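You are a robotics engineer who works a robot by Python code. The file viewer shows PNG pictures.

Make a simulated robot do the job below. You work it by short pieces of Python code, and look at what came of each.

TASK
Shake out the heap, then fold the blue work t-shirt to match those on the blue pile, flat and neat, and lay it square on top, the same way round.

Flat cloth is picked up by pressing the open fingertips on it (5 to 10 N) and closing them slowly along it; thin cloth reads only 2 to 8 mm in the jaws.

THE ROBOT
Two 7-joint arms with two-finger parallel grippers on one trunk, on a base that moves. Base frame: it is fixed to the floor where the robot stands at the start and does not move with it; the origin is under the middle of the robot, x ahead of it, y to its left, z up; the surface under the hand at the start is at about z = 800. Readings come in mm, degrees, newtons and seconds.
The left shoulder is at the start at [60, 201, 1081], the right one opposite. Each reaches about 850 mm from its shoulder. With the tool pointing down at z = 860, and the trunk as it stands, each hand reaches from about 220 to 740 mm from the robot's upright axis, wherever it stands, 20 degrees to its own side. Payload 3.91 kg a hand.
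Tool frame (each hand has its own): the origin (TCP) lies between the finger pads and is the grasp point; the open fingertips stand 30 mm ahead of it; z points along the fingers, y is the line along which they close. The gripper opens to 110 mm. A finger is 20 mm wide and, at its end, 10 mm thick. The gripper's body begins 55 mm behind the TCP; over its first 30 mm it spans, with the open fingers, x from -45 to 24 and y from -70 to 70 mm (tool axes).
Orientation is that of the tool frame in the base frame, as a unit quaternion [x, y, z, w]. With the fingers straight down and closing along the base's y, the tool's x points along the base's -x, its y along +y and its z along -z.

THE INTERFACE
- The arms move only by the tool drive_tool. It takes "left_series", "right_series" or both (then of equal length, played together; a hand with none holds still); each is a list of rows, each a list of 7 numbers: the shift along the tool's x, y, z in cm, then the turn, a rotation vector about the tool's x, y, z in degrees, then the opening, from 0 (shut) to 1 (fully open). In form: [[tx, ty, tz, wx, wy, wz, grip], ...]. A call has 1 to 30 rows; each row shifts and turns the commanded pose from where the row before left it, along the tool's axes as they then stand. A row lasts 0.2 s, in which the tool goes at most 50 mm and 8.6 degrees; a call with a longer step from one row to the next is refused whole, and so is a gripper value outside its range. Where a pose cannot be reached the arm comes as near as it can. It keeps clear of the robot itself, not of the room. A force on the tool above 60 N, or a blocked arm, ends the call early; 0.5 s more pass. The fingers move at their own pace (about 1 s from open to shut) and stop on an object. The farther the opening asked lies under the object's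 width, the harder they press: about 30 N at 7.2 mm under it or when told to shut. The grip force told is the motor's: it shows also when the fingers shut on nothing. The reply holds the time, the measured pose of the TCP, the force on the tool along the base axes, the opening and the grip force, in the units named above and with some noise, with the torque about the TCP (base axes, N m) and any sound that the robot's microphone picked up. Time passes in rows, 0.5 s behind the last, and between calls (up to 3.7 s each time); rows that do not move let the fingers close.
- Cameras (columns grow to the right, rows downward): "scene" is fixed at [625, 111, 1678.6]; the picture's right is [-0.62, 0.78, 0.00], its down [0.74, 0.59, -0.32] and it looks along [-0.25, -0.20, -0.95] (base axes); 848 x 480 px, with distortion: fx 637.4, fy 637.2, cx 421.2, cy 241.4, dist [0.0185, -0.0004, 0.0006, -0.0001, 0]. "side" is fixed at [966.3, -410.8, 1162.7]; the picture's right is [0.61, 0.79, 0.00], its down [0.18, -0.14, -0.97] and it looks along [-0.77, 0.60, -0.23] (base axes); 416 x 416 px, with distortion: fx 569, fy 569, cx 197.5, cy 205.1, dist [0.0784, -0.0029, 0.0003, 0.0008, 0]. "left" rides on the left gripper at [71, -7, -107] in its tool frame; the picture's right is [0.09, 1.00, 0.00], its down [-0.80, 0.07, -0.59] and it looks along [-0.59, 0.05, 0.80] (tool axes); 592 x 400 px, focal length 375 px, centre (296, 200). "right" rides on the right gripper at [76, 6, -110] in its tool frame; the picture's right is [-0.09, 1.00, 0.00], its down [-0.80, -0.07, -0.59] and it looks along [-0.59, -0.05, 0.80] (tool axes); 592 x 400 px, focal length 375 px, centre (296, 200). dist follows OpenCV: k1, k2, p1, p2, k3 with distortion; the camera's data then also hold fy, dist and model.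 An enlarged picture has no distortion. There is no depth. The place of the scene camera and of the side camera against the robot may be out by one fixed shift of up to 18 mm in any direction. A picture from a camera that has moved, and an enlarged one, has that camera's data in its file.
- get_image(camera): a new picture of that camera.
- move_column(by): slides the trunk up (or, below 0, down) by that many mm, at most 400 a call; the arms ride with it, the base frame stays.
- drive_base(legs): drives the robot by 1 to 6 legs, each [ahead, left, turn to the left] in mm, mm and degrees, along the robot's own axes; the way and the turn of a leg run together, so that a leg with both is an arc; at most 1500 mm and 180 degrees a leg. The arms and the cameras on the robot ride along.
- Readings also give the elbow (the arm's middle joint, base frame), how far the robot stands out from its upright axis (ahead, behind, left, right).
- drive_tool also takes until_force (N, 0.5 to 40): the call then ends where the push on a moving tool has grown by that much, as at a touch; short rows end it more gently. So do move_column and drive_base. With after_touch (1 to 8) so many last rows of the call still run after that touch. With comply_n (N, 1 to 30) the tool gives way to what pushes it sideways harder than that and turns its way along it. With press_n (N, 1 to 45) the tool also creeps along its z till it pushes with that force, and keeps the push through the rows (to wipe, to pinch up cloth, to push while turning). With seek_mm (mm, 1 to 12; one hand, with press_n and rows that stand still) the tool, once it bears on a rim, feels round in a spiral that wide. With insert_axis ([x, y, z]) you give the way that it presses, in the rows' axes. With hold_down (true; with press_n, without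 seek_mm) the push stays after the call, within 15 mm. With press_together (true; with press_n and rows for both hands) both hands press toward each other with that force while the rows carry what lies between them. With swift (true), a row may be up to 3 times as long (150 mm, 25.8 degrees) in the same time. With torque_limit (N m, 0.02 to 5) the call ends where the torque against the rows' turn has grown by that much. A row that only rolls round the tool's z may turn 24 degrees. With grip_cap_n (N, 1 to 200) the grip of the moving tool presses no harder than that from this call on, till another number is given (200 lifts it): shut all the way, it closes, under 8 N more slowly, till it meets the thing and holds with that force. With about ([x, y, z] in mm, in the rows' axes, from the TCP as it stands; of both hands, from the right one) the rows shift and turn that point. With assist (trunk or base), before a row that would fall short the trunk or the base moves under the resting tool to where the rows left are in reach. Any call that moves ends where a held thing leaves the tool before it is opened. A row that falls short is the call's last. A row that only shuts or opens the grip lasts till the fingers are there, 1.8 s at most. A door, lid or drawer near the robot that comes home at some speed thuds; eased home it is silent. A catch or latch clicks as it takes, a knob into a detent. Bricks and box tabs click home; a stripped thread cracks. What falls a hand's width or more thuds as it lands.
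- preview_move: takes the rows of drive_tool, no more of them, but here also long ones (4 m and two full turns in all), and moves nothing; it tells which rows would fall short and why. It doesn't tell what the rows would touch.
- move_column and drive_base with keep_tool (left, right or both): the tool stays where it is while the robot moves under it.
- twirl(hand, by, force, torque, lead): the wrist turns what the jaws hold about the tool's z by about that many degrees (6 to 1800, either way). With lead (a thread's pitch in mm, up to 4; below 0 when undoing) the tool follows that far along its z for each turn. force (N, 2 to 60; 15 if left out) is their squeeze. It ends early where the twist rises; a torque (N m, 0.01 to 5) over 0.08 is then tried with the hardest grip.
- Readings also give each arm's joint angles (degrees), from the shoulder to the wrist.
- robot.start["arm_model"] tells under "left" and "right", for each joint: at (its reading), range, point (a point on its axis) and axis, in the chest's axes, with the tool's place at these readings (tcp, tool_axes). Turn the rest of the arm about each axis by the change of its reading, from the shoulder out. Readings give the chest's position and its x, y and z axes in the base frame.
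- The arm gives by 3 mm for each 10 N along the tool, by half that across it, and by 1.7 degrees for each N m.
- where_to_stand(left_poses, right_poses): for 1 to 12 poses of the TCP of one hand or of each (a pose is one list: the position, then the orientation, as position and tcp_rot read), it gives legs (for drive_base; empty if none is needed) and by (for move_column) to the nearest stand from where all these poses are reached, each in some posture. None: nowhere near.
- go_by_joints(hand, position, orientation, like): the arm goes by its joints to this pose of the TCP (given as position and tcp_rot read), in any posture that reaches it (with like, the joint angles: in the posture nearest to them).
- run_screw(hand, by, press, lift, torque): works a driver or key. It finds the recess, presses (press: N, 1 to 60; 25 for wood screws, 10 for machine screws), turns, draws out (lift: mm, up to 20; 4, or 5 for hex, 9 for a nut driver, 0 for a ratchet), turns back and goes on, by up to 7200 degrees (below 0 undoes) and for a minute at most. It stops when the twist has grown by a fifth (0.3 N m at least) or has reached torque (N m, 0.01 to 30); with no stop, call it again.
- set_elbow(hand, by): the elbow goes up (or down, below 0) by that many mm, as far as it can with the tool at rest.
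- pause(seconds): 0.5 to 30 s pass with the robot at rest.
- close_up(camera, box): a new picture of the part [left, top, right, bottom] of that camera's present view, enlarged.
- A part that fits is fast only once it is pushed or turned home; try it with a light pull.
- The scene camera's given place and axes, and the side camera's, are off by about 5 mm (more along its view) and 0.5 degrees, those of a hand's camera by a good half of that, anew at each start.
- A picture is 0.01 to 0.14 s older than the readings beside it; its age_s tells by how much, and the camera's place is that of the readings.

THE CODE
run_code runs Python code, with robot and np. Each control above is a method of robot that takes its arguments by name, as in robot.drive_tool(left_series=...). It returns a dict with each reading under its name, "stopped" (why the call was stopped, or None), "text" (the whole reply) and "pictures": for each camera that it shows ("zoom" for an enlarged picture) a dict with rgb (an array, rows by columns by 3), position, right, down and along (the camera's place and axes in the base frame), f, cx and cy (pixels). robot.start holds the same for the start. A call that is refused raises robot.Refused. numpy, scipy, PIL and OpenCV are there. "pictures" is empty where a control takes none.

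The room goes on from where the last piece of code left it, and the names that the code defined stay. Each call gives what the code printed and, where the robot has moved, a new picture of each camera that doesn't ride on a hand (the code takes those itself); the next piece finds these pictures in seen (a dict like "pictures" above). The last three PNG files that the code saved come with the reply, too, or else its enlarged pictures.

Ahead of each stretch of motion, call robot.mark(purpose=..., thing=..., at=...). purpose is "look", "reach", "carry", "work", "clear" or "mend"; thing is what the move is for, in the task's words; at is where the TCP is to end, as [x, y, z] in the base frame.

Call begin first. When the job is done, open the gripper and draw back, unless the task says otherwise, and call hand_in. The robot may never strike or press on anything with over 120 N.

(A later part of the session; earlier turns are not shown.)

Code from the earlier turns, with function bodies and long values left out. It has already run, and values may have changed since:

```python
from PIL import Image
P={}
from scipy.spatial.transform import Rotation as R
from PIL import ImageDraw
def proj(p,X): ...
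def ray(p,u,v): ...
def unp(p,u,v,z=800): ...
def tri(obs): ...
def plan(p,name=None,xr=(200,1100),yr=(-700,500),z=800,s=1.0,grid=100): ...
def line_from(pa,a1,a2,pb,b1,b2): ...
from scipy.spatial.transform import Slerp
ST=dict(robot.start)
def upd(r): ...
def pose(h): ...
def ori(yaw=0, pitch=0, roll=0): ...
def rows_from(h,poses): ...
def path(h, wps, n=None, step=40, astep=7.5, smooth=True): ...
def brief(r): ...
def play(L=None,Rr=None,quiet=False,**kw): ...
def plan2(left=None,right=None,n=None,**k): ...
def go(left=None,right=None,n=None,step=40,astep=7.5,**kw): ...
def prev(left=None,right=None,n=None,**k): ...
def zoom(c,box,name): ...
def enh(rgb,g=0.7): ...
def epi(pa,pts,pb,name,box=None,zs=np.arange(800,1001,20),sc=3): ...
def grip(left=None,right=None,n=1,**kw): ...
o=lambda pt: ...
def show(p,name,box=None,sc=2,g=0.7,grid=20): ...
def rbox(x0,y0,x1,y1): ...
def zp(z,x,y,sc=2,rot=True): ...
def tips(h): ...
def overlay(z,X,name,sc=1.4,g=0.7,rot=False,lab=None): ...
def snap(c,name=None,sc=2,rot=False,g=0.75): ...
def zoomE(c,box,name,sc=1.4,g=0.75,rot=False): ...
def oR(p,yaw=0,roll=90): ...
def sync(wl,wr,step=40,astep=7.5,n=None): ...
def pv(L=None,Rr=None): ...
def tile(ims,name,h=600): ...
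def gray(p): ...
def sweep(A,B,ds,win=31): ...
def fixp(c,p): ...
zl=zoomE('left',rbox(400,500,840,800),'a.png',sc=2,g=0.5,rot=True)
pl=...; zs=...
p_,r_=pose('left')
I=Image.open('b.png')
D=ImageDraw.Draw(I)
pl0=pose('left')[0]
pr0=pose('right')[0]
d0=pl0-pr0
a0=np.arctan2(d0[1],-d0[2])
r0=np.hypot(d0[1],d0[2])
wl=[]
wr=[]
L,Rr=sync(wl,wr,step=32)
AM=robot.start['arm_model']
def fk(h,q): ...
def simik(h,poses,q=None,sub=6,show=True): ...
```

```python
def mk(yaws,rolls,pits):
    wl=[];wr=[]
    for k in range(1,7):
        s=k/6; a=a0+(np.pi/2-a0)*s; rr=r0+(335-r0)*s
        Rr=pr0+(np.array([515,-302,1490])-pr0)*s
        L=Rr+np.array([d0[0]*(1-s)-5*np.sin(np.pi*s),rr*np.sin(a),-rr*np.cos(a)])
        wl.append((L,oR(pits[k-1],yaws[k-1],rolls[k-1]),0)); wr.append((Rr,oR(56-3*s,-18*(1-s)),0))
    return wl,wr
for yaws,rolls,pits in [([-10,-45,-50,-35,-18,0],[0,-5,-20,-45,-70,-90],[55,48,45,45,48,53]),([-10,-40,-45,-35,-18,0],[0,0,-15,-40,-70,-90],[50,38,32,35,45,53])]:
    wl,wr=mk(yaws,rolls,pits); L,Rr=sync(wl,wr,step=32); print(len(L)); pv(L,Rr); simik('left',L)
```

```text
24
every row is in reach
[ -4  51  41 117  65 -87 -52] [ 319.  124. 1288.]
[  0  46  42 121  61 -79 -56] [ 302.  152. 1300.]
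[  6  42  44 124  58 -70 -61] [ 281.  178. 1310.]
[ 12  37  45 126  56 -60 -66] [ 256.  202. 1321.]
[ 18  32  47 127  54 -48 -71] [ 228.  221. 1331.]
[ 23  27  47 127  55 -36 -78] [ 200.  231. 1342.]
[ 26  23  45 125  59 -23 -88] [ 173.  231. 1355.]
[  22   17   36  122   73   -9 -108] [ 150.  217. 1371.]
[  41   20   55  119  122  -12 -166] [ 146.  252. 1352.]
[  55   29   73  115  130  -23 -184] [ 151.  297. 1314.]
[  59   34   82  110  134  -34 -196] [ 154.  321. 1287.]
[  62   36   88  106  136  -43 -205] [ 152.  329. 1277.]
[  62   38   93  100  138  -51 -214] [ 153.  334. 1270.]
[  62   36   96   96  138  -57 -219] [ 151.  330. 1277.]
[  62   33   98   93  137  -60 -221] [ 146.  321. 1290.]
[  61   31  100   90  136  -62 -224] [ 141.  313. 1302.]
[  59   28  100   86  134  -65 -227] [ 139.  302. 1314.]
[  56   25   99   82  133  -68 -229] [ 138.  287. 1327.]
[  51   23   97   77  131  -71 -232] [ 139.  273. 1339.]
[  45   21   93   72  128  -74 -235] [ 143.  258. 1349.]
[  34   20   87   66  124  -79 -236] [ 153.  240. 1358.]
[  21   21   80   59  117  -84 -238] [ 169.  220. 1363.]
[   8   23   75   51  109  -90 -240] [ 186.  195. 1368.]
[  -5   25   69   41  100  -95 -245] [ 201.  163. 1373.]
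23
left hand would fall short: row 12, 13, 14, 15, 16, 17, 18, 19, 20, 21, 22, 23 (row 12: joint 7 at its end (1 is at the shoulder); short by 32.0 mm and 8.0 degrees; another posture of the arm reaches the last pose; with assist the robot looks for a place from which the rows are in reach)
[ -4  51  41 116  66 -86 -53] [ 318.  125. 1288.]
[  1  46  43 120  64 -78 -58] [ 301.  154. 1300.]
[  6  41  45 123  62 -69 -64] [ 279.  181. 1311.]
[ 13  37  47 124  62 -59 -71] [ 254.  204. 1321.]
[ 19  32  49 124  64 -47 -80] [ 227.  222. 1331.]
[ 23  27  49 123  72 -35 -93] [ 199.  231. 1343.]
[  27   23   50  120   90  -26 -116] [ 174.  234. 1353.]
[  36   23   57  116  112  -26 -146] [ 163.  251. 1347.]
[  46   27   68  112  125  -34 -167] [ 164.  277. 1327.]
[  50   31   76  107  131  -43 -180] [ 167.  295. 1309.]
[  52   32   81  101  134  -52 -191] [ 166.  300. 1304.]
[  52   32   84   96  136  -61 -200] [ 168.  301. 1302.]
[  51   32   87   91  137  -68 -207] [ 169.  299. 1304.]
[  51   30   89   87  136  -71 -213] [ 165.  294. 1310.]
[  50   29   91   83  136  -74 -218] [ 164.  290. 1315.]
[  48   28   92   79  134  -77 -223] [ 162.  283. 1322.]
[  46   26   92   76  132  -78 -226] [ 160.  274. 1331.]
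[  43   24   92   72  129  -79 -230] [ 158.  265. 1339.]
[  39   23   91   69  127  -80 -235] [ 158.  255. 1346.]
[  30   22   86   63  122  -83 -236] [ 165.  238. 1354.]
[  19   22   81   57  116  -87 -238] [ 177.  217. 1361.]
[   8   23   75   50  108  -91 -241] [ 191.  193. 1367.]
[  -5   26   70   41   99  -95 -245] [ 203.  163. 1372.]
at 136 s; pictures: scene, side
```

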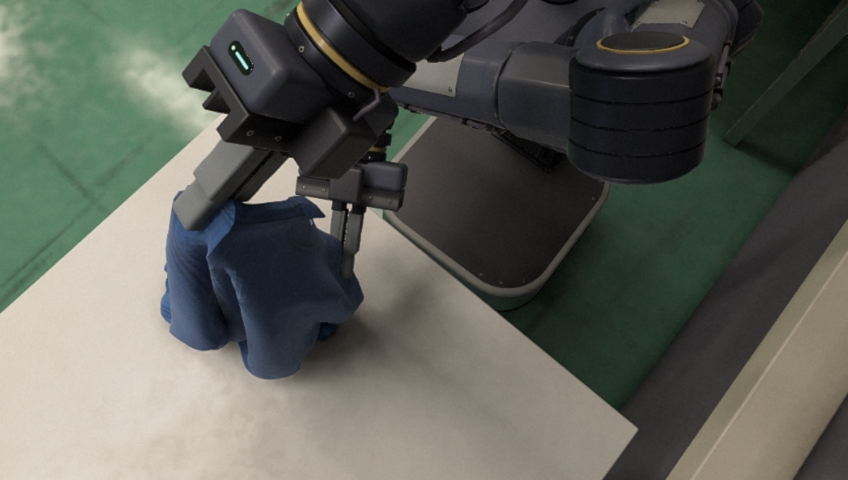

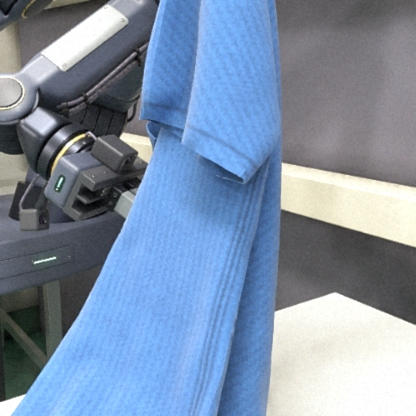

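```python
for yaws,rolls,pits in [([-10,-45,-50,-35,-18,0],[0,-5,-20,-45,-70,-90],[60,60,60,58,55,53]),([-12,-48,-55,-38,-18,0],[0,-5,-20,-45,-70,-90],[60,65,68,65,58,53])]:
    wl,wr=mk(yaws,rolls,pits); L,Rr=sync(wl,wr,step=32); print(len(L)); pv(L,Rr); o=simik('left',L,show=False)
    for q,e in o[::2]: print(np.round(q).astype(int),np.round(e))
```

```text
23
every row is in reach
[ -5  51  40 117  63 -87 -51] [ 319.  124. 1288.]
[  6  42  42 126  54 -71 -58] [ 281.  178. 1311.]
[ 19  32  45 129  43 -49 -64] [ 228.  223. 1330.]
[ 33  24  49 128  31 -24 -67] [ 173.  246. 1346.]
[ 51  23  60 122  18  -1 -70] [ 141.  274. 1338.]
[ 62  23  70 114  14  18 -77] [ 119.  287. 1333.]
[ 70  20  79 105  12  33 -84] [  95.  280. 1344.]
[ 82   8  90 100  12  36 -88] [  64.  231. 1379.]
[ 99   4 112  91  -2  42 -79] [  53.  211. 1389.]
[ 99   0 117  80 -13  51 -75] [  57.  184. 1400.]
[103 -11 117  64 -10  62 -79] [  72.  123. 1415.]
[114 -23 119  41  -5  77 -84] [ 112.   62. 1415.]
24
every row is in reach
[ -5  51  40 117  63 -87 -51] [ 320.  123. 1287.]
[  5  42  42 125  54 -72 -58] [ 284.  175. 1309.]
[ 18  33  45 129  44 -50 -63] [ 234.  220. 1328.]
[ 33  26  49 129  28 -28 -64] [ 183.  251. 1338.]
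[ 53  28  64 125  11  -8 -64] [ 151.  292. 1319.]
[ 66  34  75 117   4  13 -72] [ 135.  328. 1286.]
[ 73  35  86 108   0  28 -80] [ 116.  340. 1276.]
[ 78  27  94 104  -2  31 -81] [  89.  314. 1314.]
[ 88  17 105  99  -5  32 -81] [  61.  272. 1353.]
[ 96   7 116  89 -14  42 -74] [  53.  221. 1384.]
[ 98  -3 117  74 -17  53 -74] [  60.  167. 1405.]
[107 -17 118  54  -9  68 -81] [  86.   95. 1417.]
at 136 s; pictures: scene, side
```

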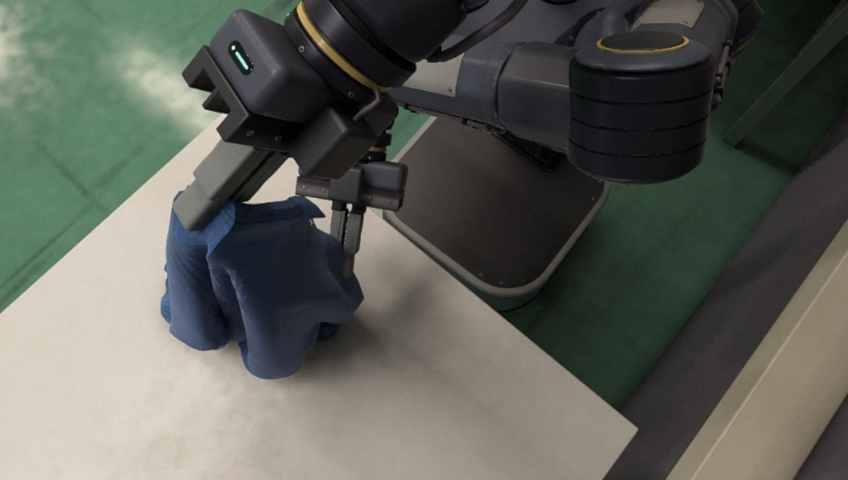

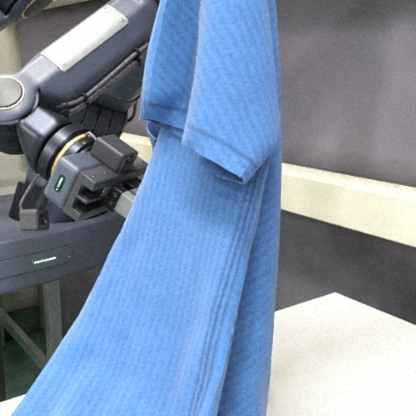

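```python
def mk(yaws,rolls,pits,ry):
    wl=[];wr=[]
    for k in range(1,7):
        s=k/6; a=a0+(np.pi/2-a0)*s; rr=r0+(335-r0)*s
        Rr=pr0+(np.array([515,-302,1490])-pr0)*s; Rr[1]=ry[k-1]
        L=Rr+np.array([d0[0]*(1-s)-5*np.sin(np.pi*s),rr*np.sin(a),-rr*np.cos(a)])
        wl.append((L,oR(pits[k-1],yaws[k-1],rolls[k-1]),0)); wr.append((Rr,oR(56-3*s,-18*(1-s)),0))
    return wl,wr
res=[]
for ry in ([-170,-270,-340,-370,-350,-302],[-200,-320,-400,-410,-360,-302]):
  for ym in(-45,-55):
    for pm in(54,58,62):
        yaws=[-10,ym+5,ym,ym*0.7,ym*0.35,0]; pits=[60,pm,pm,pm,55,53]; rolls=[0,-5,-20,-45,-70,-90]
        wl,wr=mk(yaws,rolls,pits,ry); L,Rr=sync(wl,wr,step=32); o=simik('left',L,sub=3,show=False)
        print(ry[0],ym,pm,len(L),round(max(e[1] for q,e in o)),np.round(o[-1][0]))
```

```text
-170 -45 54 24 244 [  -6.   24.   64.   41.  104.  -93. -246.]
-170 -45 58 23 214 [-60.  21. -45.  41. -16.  77. -81.]
-170 -45 62 23 225 [-46.  18. -18.  41. -32.  80. -75.]
-170 -55 54 25 213 [-52.  18. -28.  41. -26.  79. -77.]
-170 -55 58 25 220 [-34.  17.   4.  41. -42.  82. -72.]
-170 -55 62 25 236 [-24.  18.  23.  41. -52.  85. -70.]
-200 -45 54 25 216 [  -6.   24.   63.   41.  104.  -93. -246.]
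-200 -45 58 25 210 [  -8.   23.   60.   41.  107.  -92. -246.]
-200 -45 62 25 200 [-68.  25. -69.  41.   1.  77. -87.]
-200 -55 54 26 233 [  -6.   24.   65.   41.  103.  -93. -245.]
-200 -55 58 26 201 [-57.  20. -38.  41. -20.  78. -79.]
-200 -55 62 26 210 [-46.  18. -18.  41. -32.  80. -75.]
at 136 s; pictures: none, as the robot has not moved
```

```python
ym=-53; pm=60
wl,wr=mk([-10,ym+5,ym,ym*0.7,ym*0.35,0],[0,-5,-20,-45,-70,-90],[60,pm,pm,pm,55,53],[-180,-290,-360,-385,-355,-302])
L,Rr=sync(wl,wr,step=32); r=pv(L,Rr); o=simik('left',L,sub=3,show=False); print(len(L),round(max(e[1] for q,e in o)),np.round(o[-1][0]))
if 'every row is in reach' in r['text']:
    robot.mark(purpose='work',thing='blue work t-shirt (spread by the shoulders)',at=[515,33,1490])
    play(L[:12],Rr[:12]); print(ST['stands out'])
    if ST['left_elbow'][1]<250 and ST['left_joint angles'][5]>-5:
        play(L[12:],Rr[12:])
```

```text
every row is in reach
25 216 [-40.  17.  -7.  41. -37.  81. -74.]
t 139.2 stop=None
 left p=[ 496.8 -135.6 1129.6] z=[ 0.55 -0.67 -0.5 ] y=[0.82 0.54 0.19] F=[0.0, 0.0, 0.2] gap=2.5 j=[-1, 20, 22, 112, 48, 10, -96] el=[170.0, 177.0, 1381.0]
 right p=[ 544.2 -325.3 1393.4] z=[ 0.8  -0.15 -0.57] y=[-0.57  0.1  -0.82] F=[-0.1, 0.6, -2.0] gap=2.5 j=[104, -46, 69, 68, -141, -60, 78] el=[113.0, -191.0, 1382.0]
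[580.0, 290.0, 380.0, 290.0]
t 142.5 stop=None
 left p=[ 514.2   32.8 1490.8] z=[ 0.8  0.  -0.6] y=[ 0.6 -0.   0.8] F=[0.6, -0.5, -0.4] gap=2.5 j=[-40, 18, -6, 40, -38, 82, -74] el=[134.0, 118.0, 1406.0]
 right p=[ 515.8 -301.3 1490.8] z=[ 0.8  0.  -0.6] y=[-0.6  0.  -0.8] F=[-0.2, 0.6, -1.6] gap=2.5 j=[112, -38, 74, 40, -139, -82, 80] el=[133.0, -246.0, 1398.0]
at 143 s; pictures: scene, side
```

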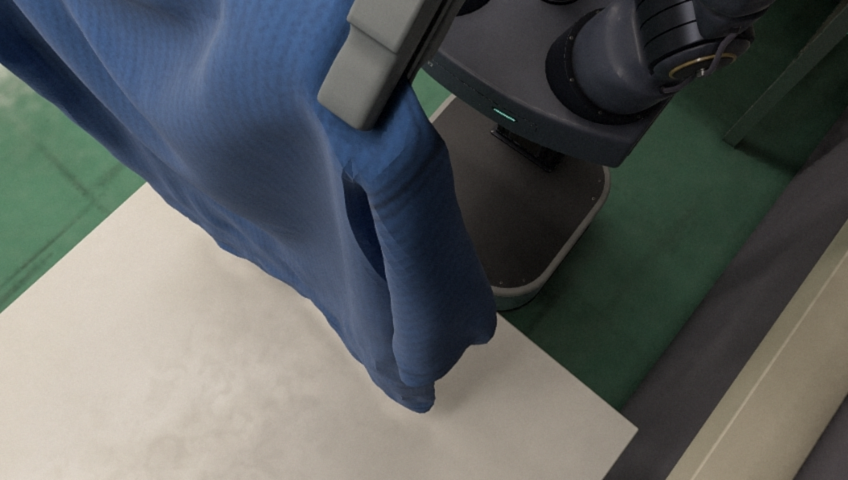

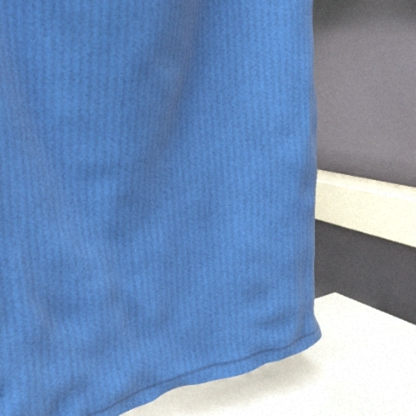

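```python
S=snap('scene','a.png',sc=1.4,g=0.55); D_=snap('side','b.png',g=1); pr=snap('right'); pl=snap('left')
tile([np.rot90(enh(pl['rgb'],0.6),1),np.rot90(enh(pr['rgb'],0.6),-1)],'c.png',h=800)
```

```text
at 146 s; pictures: a.png, b.png, c.png
```

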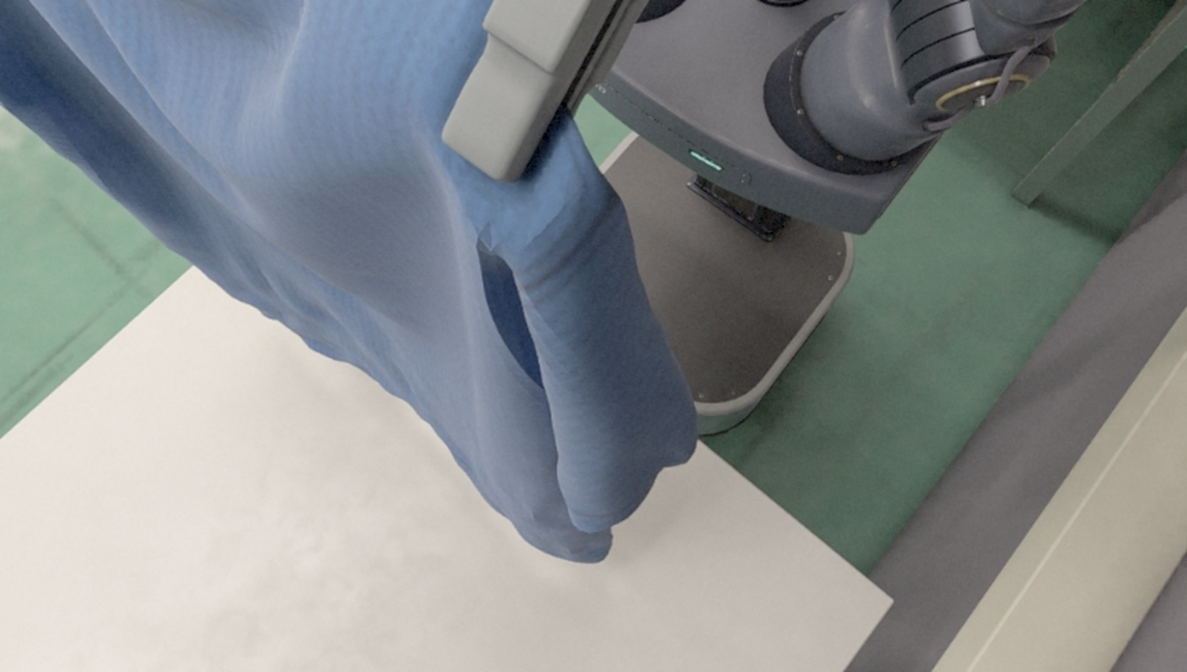

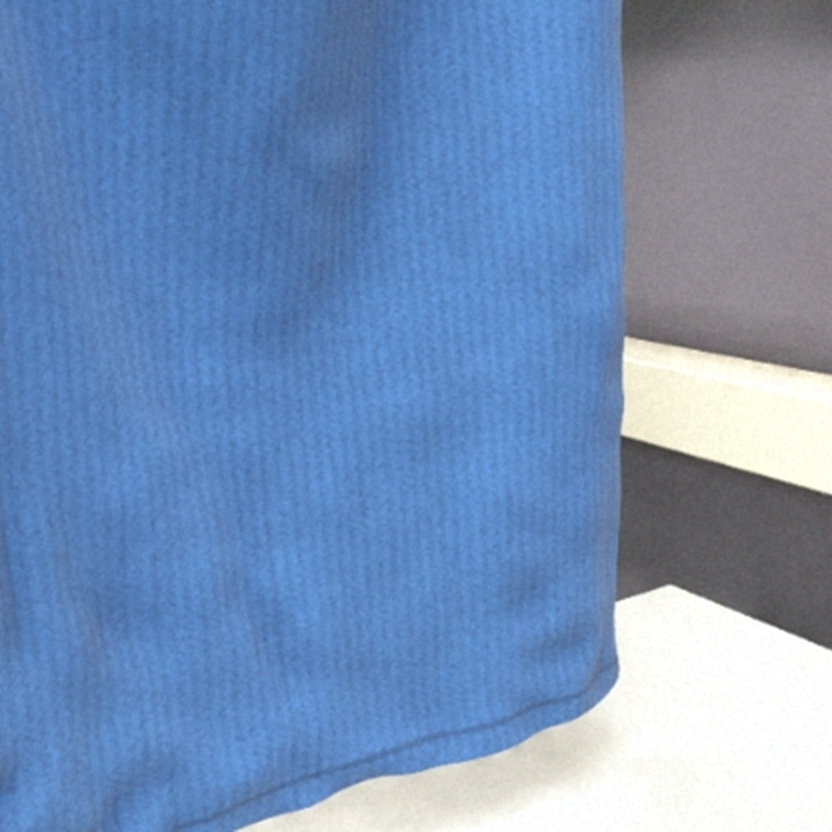

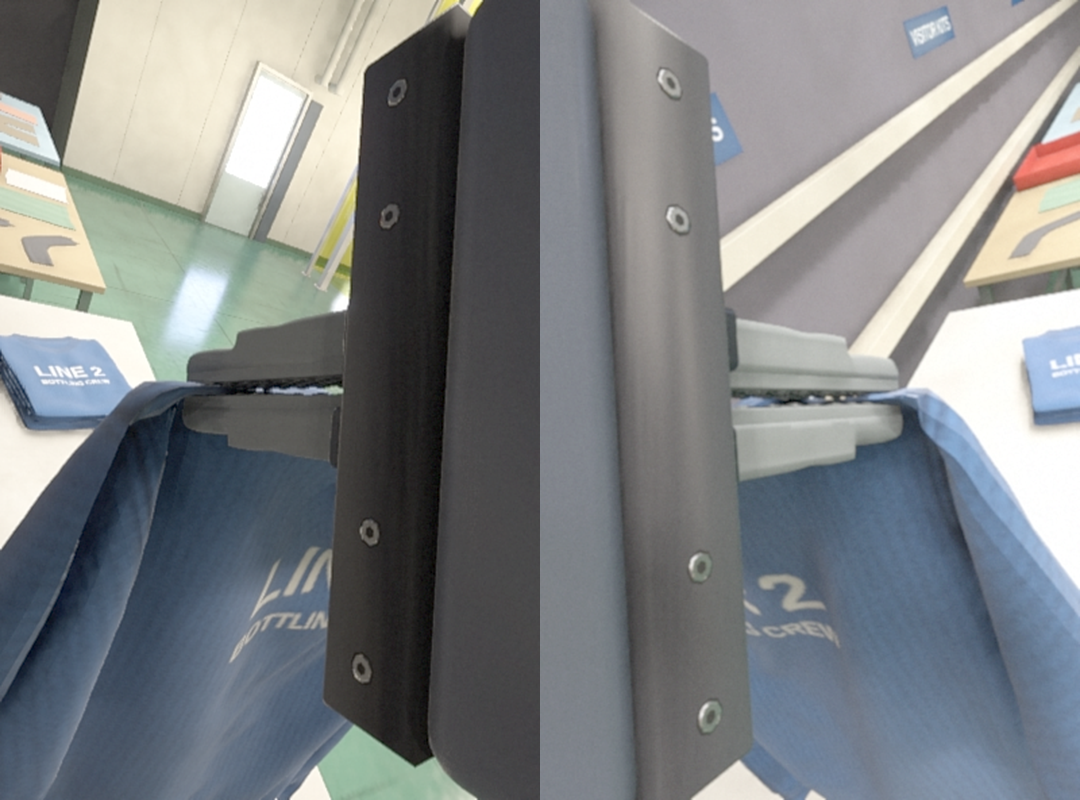

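```python
print('hem corner',tri([zp(D_,619,682,2,False),zp(S,604,558,1.4,False)]))
z1=P['pile1']; z2=P['pile2']
for n,a,b in [('far-left',(115,243),(68,294)),('near-left',(308,562),(468,484)),('near-right',(1075,438),(1115,375)),('far-right',(735,152),(680,229)),('bottom near-left',(285,672),(420,610)),('L of LINE',(352,366),(400,356))]:
    X,e=tri([zp(z1,*a),zp(z2,*b)]); print(n,np.round(X),np.round(e,1).tolist())
def both(x,z,p,half=170,yc=-135):
    return (np.array([x,yc+half,z],float),oR(p,0,-90),0),(np.array([x,yc-half,z],float),oR(p,0,90),0)
for x,z,p in [(700,1480,75),(780,1400,80),(820,1300,80),(850,1150,80),(840,1000,72),(800,900,62)]:
    a,b=both(x,z,p); L,Rr=sync([a],[b],n=15); print(x,z,p,end=' '); pv(L,Rr)
```

```text
hem corner (array([552.9208715 ,  90.2108744 , 844.73758099]), [array([-5.4, -1.1]), array([-0. ,  5.2])])
far-left [1658.  -61.  848.] [[1.9, 2.8], [-1.6, -2.9]]
near-left [1352. -126.  843.] [[1.7, 2.3], [-1.4, -2.2]]
near-right [1406. -395.  845.] [[1.9, 2.2], [-1.3, -1.8]]
far-right [1721. -330.  848.] [[1.2, 1.5], [-0.8, -1.4]]
bottom near-left [1356. -116.  802.] [[2.0, 2.7], [-1.7, -2.7]]
L of LINE [1514. -149.  847.] [[3.2, 4.4], [-2.7, -4.3]]
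700 1480 75 right hand would fall short: row 10, 11, 12, 13, 14, 15 (row 10: joint 1 at its end (1 is at the shoulder); short by 4.0 mm and 0.0 degrees; another posture of the arm reaches the last pose; with assist the robot looks for a place from which the rows are in reach)
780 1400 80 right hand would fall short: row 9, 10, 11, 12, 13, 14, 15 (row 9: joint 1 at its end (1 is at the shoulder); short by 5.0 mm and 0.0 degrees; another posture of the arm reaches the last pose; with assist the robot looks for a place from which the rows are in reach)
820 1300 80 right hand would fall short: row 10, 11, 12, 13, 14, 15 (row 10: joint 1 at its end (1 is at the shoulder); short by 25.0 mm and 2.0 degrees; another posture of the arm reaches the last pose; with assist the robot looks for a place from which the rows are in reach)
850 1150 80 right hand would fall short: row 10, 11, 12, 13, 14, 15 (row 10: joint 1 at its end (1 is at the shoulder); short by 29.0 mm and 2.0 degrees; another posture of the arm reaches the last pose; with assist the robot looks for a place from which the rows are in reach)
840 1000 72 right hand would fall short: row 10, 11, 12, 13, 14, 15 (row 10: joint 1 at its end (1 is at the shoulder); short by 35.0 mm and 1.0 degrees; another posture of the arm reaches the last pose; with assist the robot looks for a place from which the rows are in reach)
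800 900 62 right hand would fall short: row 10, 11, 12, 13, 14, 15 (row 10: joint 1 at its end (1 is at the shoulder); short by 22.0 mm and 0.0 degrees; another posture of the arm reaches the last pose; with assist the robot looks for a place from which the rows are in reach)
at 146 s; pictures: scene, side
```

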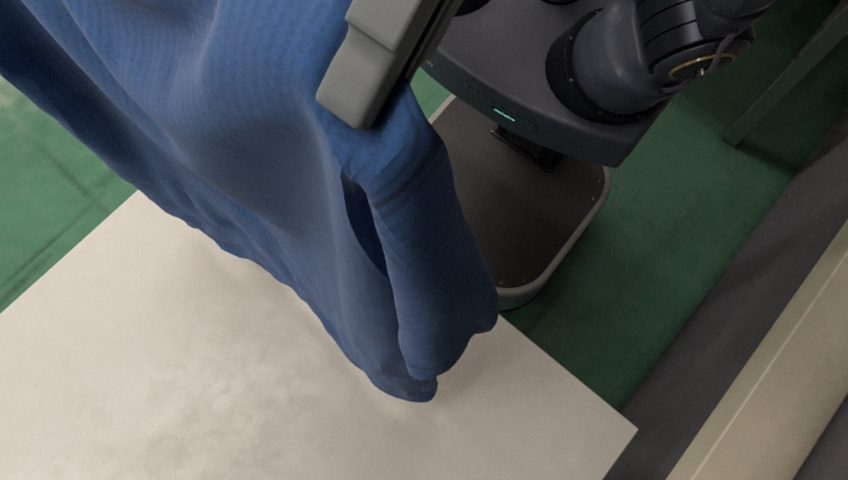

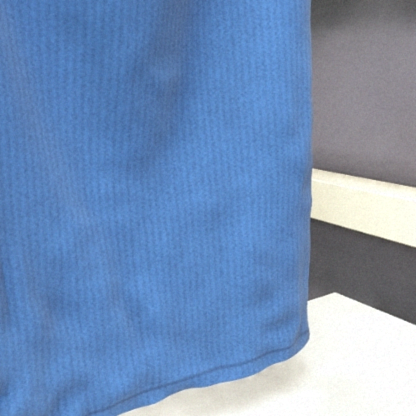

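```python
import re
def reach_ok(L,Rr):
    a={}
    if L: a['left_series']=rows_from('left',L)
    if Rr: a['right_series']=rows_from('right',Rr)
    t=robot.preview_move(**a)['text']; return ('every row is in reach' in t),t
for yc in(-135,-85,-35,0):
    for z,p in[(1400,80),(1250,80),(1100,75)]:
        a0_,b0_=both(480,1480,55,yc=yc); a,b=both(900,z,p,yc=yc); L,Rr=sync([a0_],[b0_],n=4)
        L2=[(a0_[0]+(a[0]-a0_[0])*s,oR(55+(p-55)*min(1,s*1.3),0,-90),0) for s in np.linspace(0,1,22)[1:]]; R2=[(b0_[0]+(b[0]-b0_[0])*s,oR(55+(p-55)*min(1,s*1.3),0,90),0) for s in np.linspace(0,1,22)[1:]]
        ok,t=reach_ok(L+L2,Rr+R2); print(yc,z,[(h,480+20*(int(n)-5),w) for h,n,w in re.findall(r'(left|right) hand would fall short: row (\d+)[^(]*\(row \d+: ([^;(]*)',t)])
st=robot.start['pictures']; print(st.keys())
```

```text
-135 1400 [('left', 780, 'joint 4 at its end '), ('right', 660, 'joint 1 at its end ')]
-135 1250 [('left', 860, 'joint 4 at its end '), ('right', 700, 'joint 1 at its end ')]
-135 1100 [('left', 880, 'joint 4 at its end '), ('right', 720, 'joint 1 at its end ')]
-85 1400 [('left', 780, 'joint 4 at its end '), ('right', 680, 'joint 1 at its end ')]
-85 1250 [('left', 860, 'joint 4 at its end '), ('right', 720, 'joint 1 at its end ')]
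-85 1100 [('left', 880, 'joint 4 at its end '), ('right', 740, 'joint 1 at its end ')]
-35 1400 [('left', 780, 'joint 4 at its end '), ('right', 680, 'joint 1 at its end ')]
-35 1250 [('left', 860, 'joint 4 at its end '), ('right', 740, 'joint 1 at its end ')]
-35 1100 [('left', 880, 'joint 4 at its end '), ('right', 760, 'joint 1 at its end ')]
0 1400 [('left', 760, 'joint 4 at its end '), ('right', 680, 'joint 1 at its end ')]
0 1250 [('left', 840, 'joint 4 at its end '), ('right', 740, 'joint 1 at its end ')]
0 1100 [('left', 880, 'joint 4 at its end '), ('right', 760, 'joint 1 at its end ')]
dict_keys(['scene', 'right', 'left', 'side'])
at 146 s; pictures: scene, side
```

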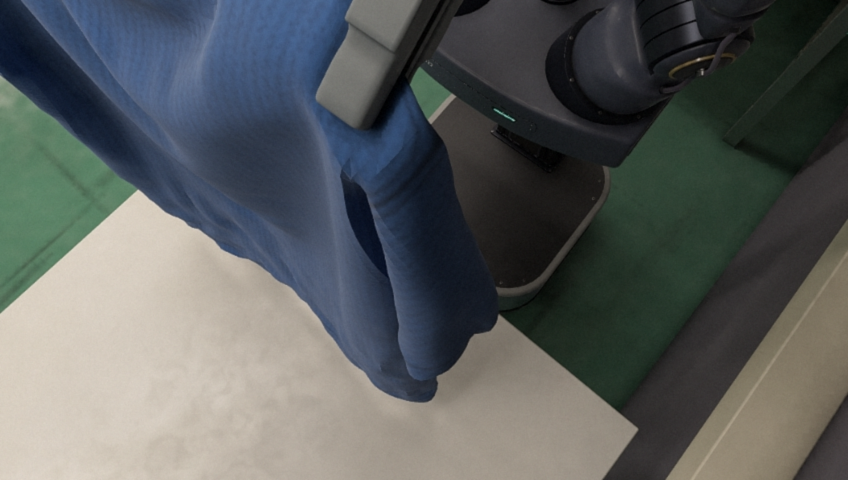

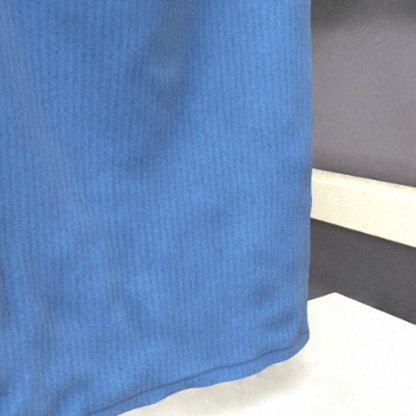

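```python
def chain(W,cd,tau=0.12,T=None,Lc=0.645,N=20,mu=0.5,rec=False):
    # W: (B,K,2) hand waypoints (m), one per 0.2 s
    B,K,_=W.shape; dt=0.004; T=T or (K-1)*0.2+0.6; l=Lc/N
    X=np.repeat(W[:,:1],N+1,1).copy(); X[:,:,1]-=np.arange(N+1)*l; V=np.zeros_like(X); h=W[:,0].copy(); mn=np.full(B,9.); mx=np.zeros(B); R_=[]
    for it in range(int(T/dt)):
        t=it*dt/0.2; k=min(int(t),K-2); f=min(t-k,1); h+=(W[:,k]*(1-f)+W[:,k+1]*f-h)*dt/tau
        tg=np.gradient(X,axis=1); tg/=np.linalg.norm(tg,axis=2,keepdims=True)+1e-9; n=np.stack([-tg[...,1],tg[...,0]],-1); vn=(V*n).sum(-1,keepdims=True)
        b=np.zeros_like(X); c=X[:,:-2]-2*X[:,1:-1]+X[:,2:]; b[:,:-2]-=c; b[:,1:-1]+=2*c; b[:,2:]-=c
        V=V+dt*(-cd*vn*np.abs(vn)*n-0.25*V+b*9.81*0.03**3/l**4); V[...,1]-=9.81*dt
        Y=X+V*dt; Y[:,0]=h
        pen=np.maximum(0.803-Y[...,1],0)*(Y[...,0]>0.385); dx=Y[...,0]-X[...,0]; Y[...,0]-=np.sign(dx)*np.minimum(np.abs(dx),mu*pen); Y[...,1]+=pen
        for _ in range(6):
            for s in(0,1):
                d=Y[:,s+1::2]-Y[:,s:-1:2]; ln=np.linalg.norm(d,axis=2,keepdims=True); cor=d*(1-l/ln)/2
                Y[:,s:-1:2]+=cor; Y[:,s+1::2]-=cor; Y[:,0]=h
        V=(Y-X)/dt; X=Y; mn=np.minimum(mn,X[...,0].min(1)); mx=np.maximum(mx,X[:,-1,0])
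        if rec and it%25==0: R_.append(X.copy())
    return X,mn,mx,R_
def draw(W,cd,name,**k):
    X,mn,mx,R_=chain(W[None],cd,rec=True,**k); I=Image.new('RGB',(1200,800),'white'); D=ImageDraw.Draw(I); f=lambda p:(p[0]*800,(1.7-p[1])*800)
    D.line([f((0.385,0.8)),f((1.5,0.8))],fill='black')
    for i,x in enumerate(R_): D.line([f(p) for p in x[0]],fill=(int(255*i/len(R_)),80,255-int(255*i/len(R_)))); D.text(f(x[0][-1]),str(i),fill='black')
    for x in np.arange(0.2,1.5,0.1): D.text(f((x,0.78)),'%.1f'%x,fill='black')
    I.save(name); return X[0,-1],mn,mx
cands={
 'single':[(470,1520),(610,1510),(750,1480),(770,1360),(780,1220),(720,1090),(650,980)],
 'single_hold':[(470,1520),(610,1510),(750,1480),(750,1480),(770,1340),(770,1200),(700,1070),(630,970)],
 'pump':[(700,1500),(580,1520),(460,1530),(450,1530),(595,1520),(740,1490),(765,1400),(775,1260),(730,1120),(660,1000)],
 'pump2':[(595,1490),(520,1520),(440,1540),(440,1540),(585,1525),(730,1495),(765,1400),(775,1260),(730,1120),(660,1000)],
}
for n,w in cands.items():
    for cd in(0,1.6):
        X,mn,mx,_=chain(np.array(w,float)[None]/1000,cd); print(n,cd,'hem',np.round(X[0,-1]*1000),'min',np.round(mn*1000),'max',np.round(mx*1000),'far',np.round(X[0,:,0].max()*1000))
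print(draw(np.array(cands['pump2'],float)/1000,1.6,'a.png'))
```

```text
single 0 hem [732. 803.] min [469.] max [736.] far 926.0
single 1.6 hem [643. 803.] min [470.] max [647.] far 901.0
single_hold 0 hem [917. 803.] min [469.] max [927.] far 1013.0
single_hold 1.6 hem [796. 803.] min [470.] max [803.] far 925.0
pump 0 hem [787. 803.] min [218.] max [841.] far 980.0
pump 1.6 hem [647. 803.] min [286.] max [700.] far 905.0
pump2 0 hem [788. 803.] min [278.] max [818.] far 982.0
pump2 1.6 hem [650. 803.] min [314.] max [658.] far 908.0
(array([0.64970176, 0.803     ]), array([0.31352315]), array([0.65848856]))
at 146 s; pictures: a.png
```

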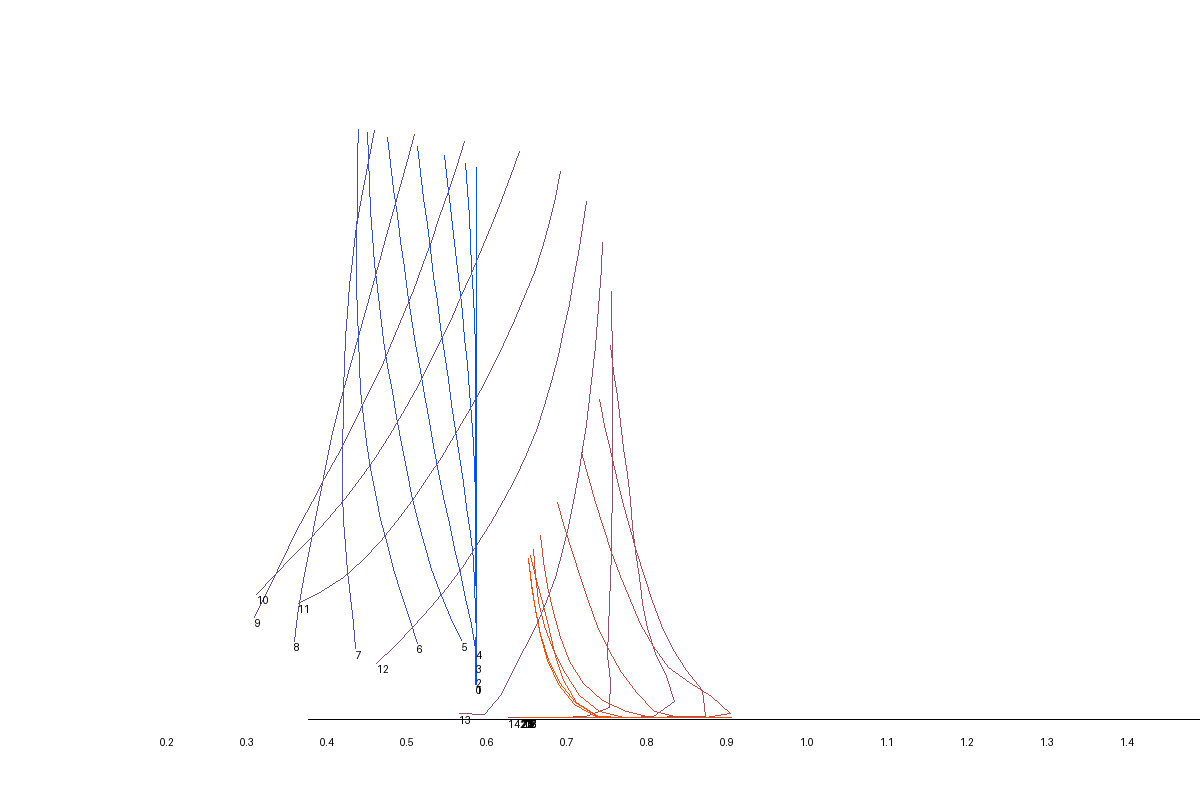

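```python
import time
st=robot.start['pictures']
tile([enh(st['left']['rgb'][:90,150:420],0.6),enh(st['right']['rgb'][:90,80:350],0.6)],'b.png',h=260)
def clipW(W,xf):
    W=W.copy()
    for k in range(1,W.shape[1]):
        for _ in range(2):
            W[:,k,1]=np.clip(W[:,k,1],0.9,1.58)
            W[:,k,0]=np.clip(W[:,k,0],xf+0.36,xf+np.interp(W[:,k,1],[1.1,1.315,1.465,1.545,1.58],[0.72,0.69,0.655,0.61,0.57]))
            d=W[:,k]-W[:,k-1]; n=np.linalg.norm(d,axis=1,keepdims=True); W[:,k]=W[:,k-1]+d*np.minimum(1,0.145/np.maximum(n,1e-9))
    return W
def cem(w0,xf,iters=10,B=120,seed=0):
    rng=np.random.default_rng(seed); mu=np.array(w0,float)/1000; sd=np.full_like(mu,0.06); sd[0]=0
    for it in range(iters):
        W=clipW(mu+sd*rng.standard_normal((B,*mu.shape)),xf); sc=[]
        for cd in(0.3,1.6):
            X,mn,mx,_=chain(W,cd,N=14); sc.append(X[:,-1,0]-2*np.maximum(0,xf+0.22-mn)-2*np.maximum(0,X[:,-1,1]-0.81)-(X[...,0].max(1)-X[:,-1,0]))
        s=np.minimum(*sc); e=np.argsort(-s)[:B//8]; mu=W[e].mean(0); sd=W[e].std(0)*1.1+0.006; sd[0]=0
    print(np.round([sc[0][e[0]],sc[1][e[0]]],3),np.round(W[e[0]]*1000).astype(int).tolist()); return W[e[0]]
t0=time.time()
Wb=cem([(595,1555),(520,1570),(440,1570),(440,1570),(585,1560),(700,1530),(720,1500),(730,1480),(750,1340),(760,1200),(760,1060)],0.08); print(time.time()-t0)
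print(draw(Wb,1.6,'a.png'))
```

```text
[1.036 1.008] [[595, 1555], [522, 1580], [451, 1454], [464, 1492], [510, 1557], [587, 1457], [716, 1391], [708, 1513], [724, 1452], [764, 1313], [789, 1179]]
9.215116262435913
(array([1.00756754, 0.803     ]), array([0.30768536]), array([1.01071726]))
at 146 s; pictures: b.png, a.png
```

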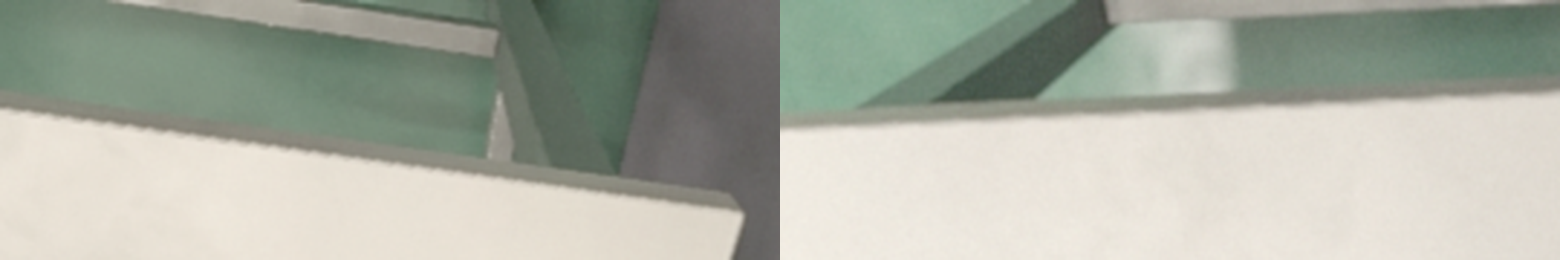

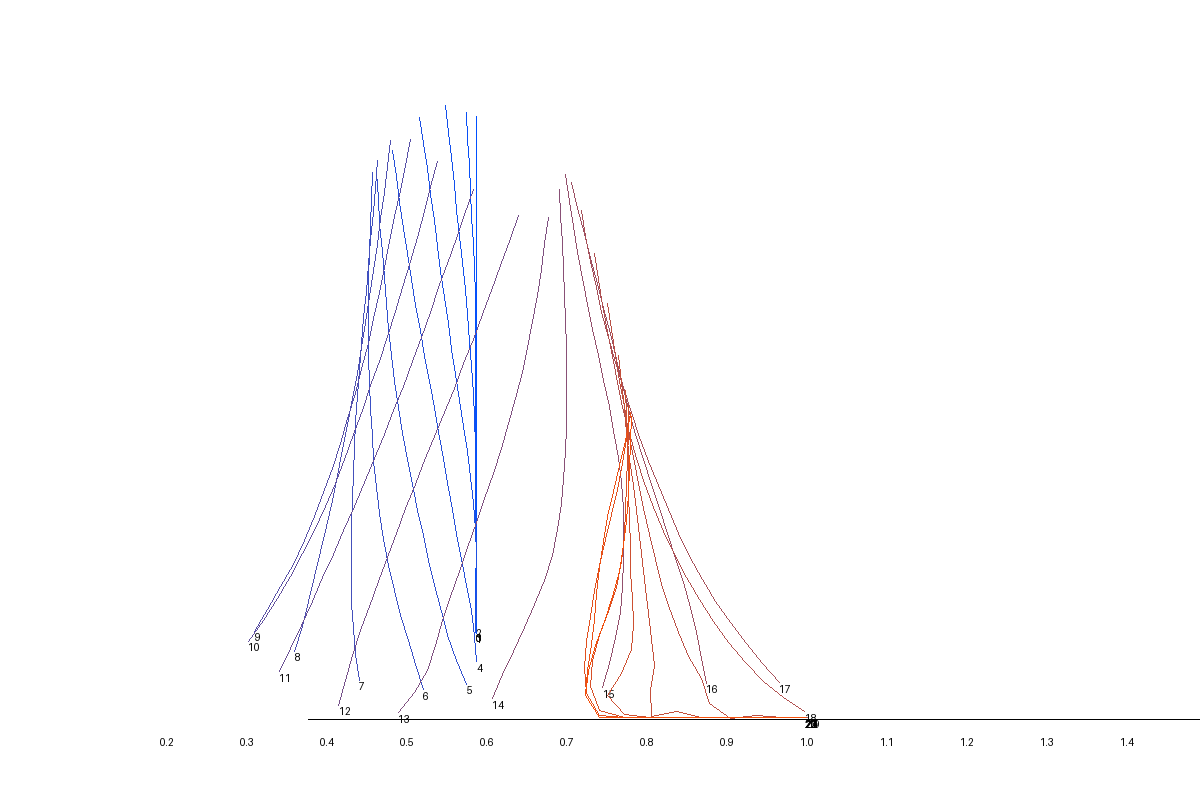

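```python
S0=fixp('scene',st['scene'])
ol=[(421,232),(424,205),(440,180),(470,148),(428,255),(470,287),(520,323),(545,332),(570,330),(592,315),(620,277),(648,235),(654,215)]
for z in(150,250,350): print(z,[tuple(np.round(unp(S0,*q,z)[:2]).astype(int)) for q in ol])
print('column',[np.round(unp(S0,*q,300)) for q in[(533,162),(590,200)]])
Dd=fixp('side',st['side'])
print('chest corner',tri([(fixp('scene',S),617.,167.),(D_,125.,256.)]))
# leg of the table (vertical) seen by right camera
pr_=st['right']; pl_=st['left']
for nm,p,q in[('right leg outer',pr_,(80+80/2.889,105/2.889)),('right leg inner',pr_,(80+258/2.889,98/2.889)),('left leg inner',pl_,(150+548/2.889,165/2.889)),('left leg outer',pl_,(150+618/2.889,173/2.889))]:
    print(nm,[np.round(unp(p,*q,z)[:2]) for z in(750,700,650)])
E=np.array([unp(S0,237,100),unp(S0,0,313)]); print('edge',E); l1=P['look1']; print(unp(*zp(l1,735,285)),unp(*zp(l1,1085,798)),unp(*zp(l1,385,304)))
```

```text
150 [(np.int64(185), np.int64(-220)), (np.int64(122), np.int64(-260)), (np.int64(40), np.int64(-271)), (np.int64(-83), np.int64(-266)), (np.int64(222), np.int64(-168)), (np.int64(222), np.int64(-35)), (np.int64(219), np.int64(114)), (np.int64(199), np.int64(174)), (np.int64(157), np.int64(218)), (np.int64(93), np.int64(240)), (np.int64(-30), np.int64(241)), (np.int64(-168), np.int64(236)), (np.int64(-224), np.int64(219))]
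250 [(np.int64(213), np.int64(-198)), (np.int64(154), np.int64(-235)), (np.int64(78), np.int64(-245)), (np.int64(-37), np.int64(-241)), (np.int64(248), np.int64(-149)), (np.int64(248), np.int64(-25)), (np.int64(244), np.int64(115)), (np.int64(226), np.int64(171)), (np.int64(187), np.int64(212)), (np.int64(127), np.int64(232)), (np.int64(12), np.int64(233)), (np.int64(-117), np.int64(228)), (np.int64(-169), np.int64(212))]
350 [(np.int64(241), np.int64(-175)), (np.int64(186), np.int64(-210)), (np.int64(115), np.int64(-220)), (np.int64(8), np.int64(-215)), (np.int64(273), np.int64(-130)), (np.int64(274), np.int64(-14)), (np.int64(270), np.int64(115)), (np.int64(253), np.int64(167)), (np.int64(217), np.int64(206)), (np.int64(161), np.int64(224)), (np.int64(54), np.int64(225)), (np.int64(-66), np.int64(221)), (np.int64(-114), np.int64(206))]
column [array([-79., -88., 300.]), array([-81.,  73., 300.])]
chest corner (array([122.40842739,  94.96745859, 835.9359627 ]), [array([0.2, 0.9]), array([-0.7, -0.3])])
right leg outer [array([ 376., -346.]), array([ 385., -371.]), array([ 394., -396.])]
right leg inner [array([ 380., -270.]), array([ 390., -286.]), array([ 399., -303.])]
left leg inner [array([404., 243.]), array([417., 249.]), array([431., 256.])]
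left leg outer [array([405., 277.]), array([418., 287.]), array([431., 296.])]
edge [[ 374.92489238 -438.27164349  800.        ]
 [ 825.95700678 -458.09582075  800.        ]]
[1962.43877394 -522.87429839  800.        ] [ 743.77089018 -458.53284263  800.        ] [1981.30834924  230.66764596  800.        ]
at 146 s; pictures: none, as the robot has not moved
```

```python
def rel(psi,xr,z,yaw,pit,dz=65,lat=(688,352),yawr=None):
    # room-aligned offsets from the axis -> pose in the present base frame
    Q=R.from_euler('z',-psi,degrees=True); ax=np.array([*ST['chest position'][:2],0]); out=[]
    for la,ro,yw in((lat[0],-90,yaw),(lat[1],90,yaw if yawr is None else yawr)):
        out.append((ax+Q.apply([xr,la,z-dz]),Q*oR(pit,yw,ro),0))
    return out
def short(t): return [(h,int(n),w[:22]) for h,n,w in re.findall(r'(left|right) hand would fall short: row (\d+)[^(]*\(row \d+: ([^;(]*)',t)]
for psi in(20,35,50):
  for xr in(220,320,420):
    for yaw,pit in((0,45),(15,50),(30,55)):
        a,b=rel(psi,xr,1465,yaw,pit); L,Rr=sync([a],[b],n=10); ok,t=reach_ok(L,Rr); print(psi,xr,yaw,pit,'OK' if ok else short(t))
```

```text
20 220 0 45 [('left', 10, 'joint 4 at its end '), ('right', 8, 'joint 4, 6 at its end ')]
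20 220 15 50 [('right', 10, 'joint 4 at its end ')]
20 220 30 55 OK
20 320 0 45 [('left', 8, 'joint 4 at its end '), ('right', 8, 'joint 4 at its end ')]
20 320 15 50 [('left', 10, 'joint 4 at its end '), ('right', 10, 'joint 4 at its end ')]
20 320 30 55 OK
20 420 0 45 [('left', 7, 'joint 4 at its end '), ('right', 7, 'joint 4 at its end ')]
20 420 15 50 [('left', 8, 'joint 4 at its end '), ('right', 9, 'joint 4 at its end ')]
20 420 30 55 [('left', 10, 'joint 4 at its end ')]
35 220 0 45 [('left', 8, 'joint 4 at its end '), ('right', 9, 'joint 6 at its end ')]
35 220 15 50 OK
35 220 30 55 OK
35 320 0 45 [('left', 7, 'joint 4 at its end '), ('right', 9, 'joint 4, 6 at its end ')]
35 320 15 50 [('left', 9, 'joint 4 at its end ')]
35 320 30 55 OK
35 420 0 45 [('left', 5, 'joint 4 at its end '), ('right', 8, 'joint 1, 4 at its end ')]
35 420 15 50 [('left', 6, 'joint 4 at its end ')]
35 420 30 55 [('left', 8, 'joint 4 at its end ')]
50 220 0 45 [('left', 7, 'joint 4 at its end '), ('right', 10, 'joint 5, 6 at its end ')]
50 220 15 50 [('left', 9, 'joint 4 at its end ')]
50 220 30 55 OK
50 320 0 45 [('left', 5, 'joint 4 at its end ')]
50 320 15 50 [('left', 6, 'joint 4 at its end ')]
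50 320 30 55 [('left', 8, 'joint 4 at its end ')]
50 420 0 45 [('left', 4, 'joint 4 at its end ')]
50 420 15 50 [('left', 5, 'joint 4 at its end ')]
50 420 30 55 [('left', 6, 'joint 4 at its end ')]
at 146 s; pictures: scene, side
```

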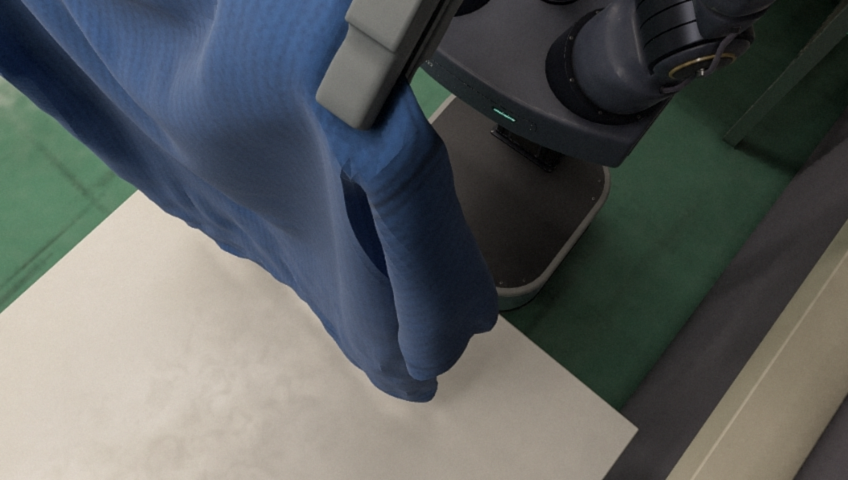

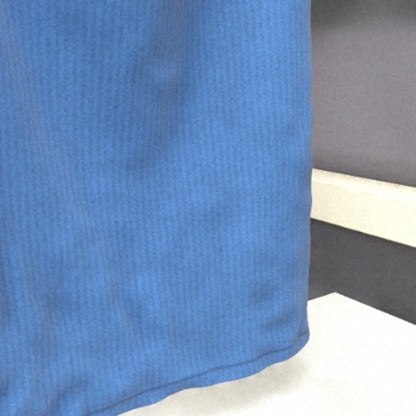

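```python
def chainposes(keys,nper):
    L=[];Rr=[]; prevk=None
    for k,n in zip(keys,nper):
        if prevk is None:
            a,b=sync([k[0]],[k[1]],n=n); L+=a; Rr+=b
        else:
            for out,i in((L,0),(Rr,1)):
                sl=Slerp([0,1],R.concatenate([prevk[i][1],k[i][1]]))
                out+=[(prevk[i][0]*(1-s)+k[i][0]*s,sl(s),0) for s in np.linspace(0,1,n+1)[1:]]
        prevk=k
    return L,Rr
for psi in(25,35,45):
    for xmid,xend in((430,100),(480,50),(400,0)):
        keys=[rel(psi,290,1465,25,54),rel(psi,130,1290,18,42),rel(psi,xmid,1290,25,55),rel(psi,(xmid+xend)/2,1060,12,45),rel(psi,xend,840,5,38)]
        L,Rr=chainposes(keys,[6,5,5,7,7]); ok,t=reach_ok(L,Rr); print(psi,xmid,xend,'OK' if ok else short(t))
print(t)
```

```text
25 430 100 [('right', 8, 'the arm would meet the')]
25 480 50 [('right', 8, 'the arm would meet the')]
25 400 0 [('right', 8, 'the arm would meet the')]
35 430 100 [('right', 9, 'the arm would meet the')]
35 480 50 [('right', 9, 'the arm would meet the')]
35 400 0 [('right', 9, 'the arm would meet the')]
45 430 100 [('left', 6, 'joint 4 at its end '), ('right', 9, 'the arm would meet the')]
45 480 50 [('left', 6, 'joint 4 at its end '), ('right', 9, 'the arm would meet the')]
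45 400 0 [('left', 6, 'joint 4 at its end '), ('right', 9, 'the arm would meet the')]
left hand would fall short: row 6 (row 6: joint 4 at its end (1 is at the shoulder); short by 24.0 mm and 2.0 degrees; another posture of the arm reaches the last pose; with assist the robot looks for a place from which the rows are in reach)
right hand would fall short: row 9, 10, 11, 12, 13, 14, 15, 16, 17, 18, 19, 20, 21, 22, 23, 24, 25, 26, 27, 28, 29, 30 (row 9: the arm would meet the robot's body; short by 24.0 mm and 1.0 degrees; the last pose is in reach with the trunk moved by -100.0 mm; with assist the robot looks for a place from which the rows are in reach)
at 146 s; pictures: scene, side
```

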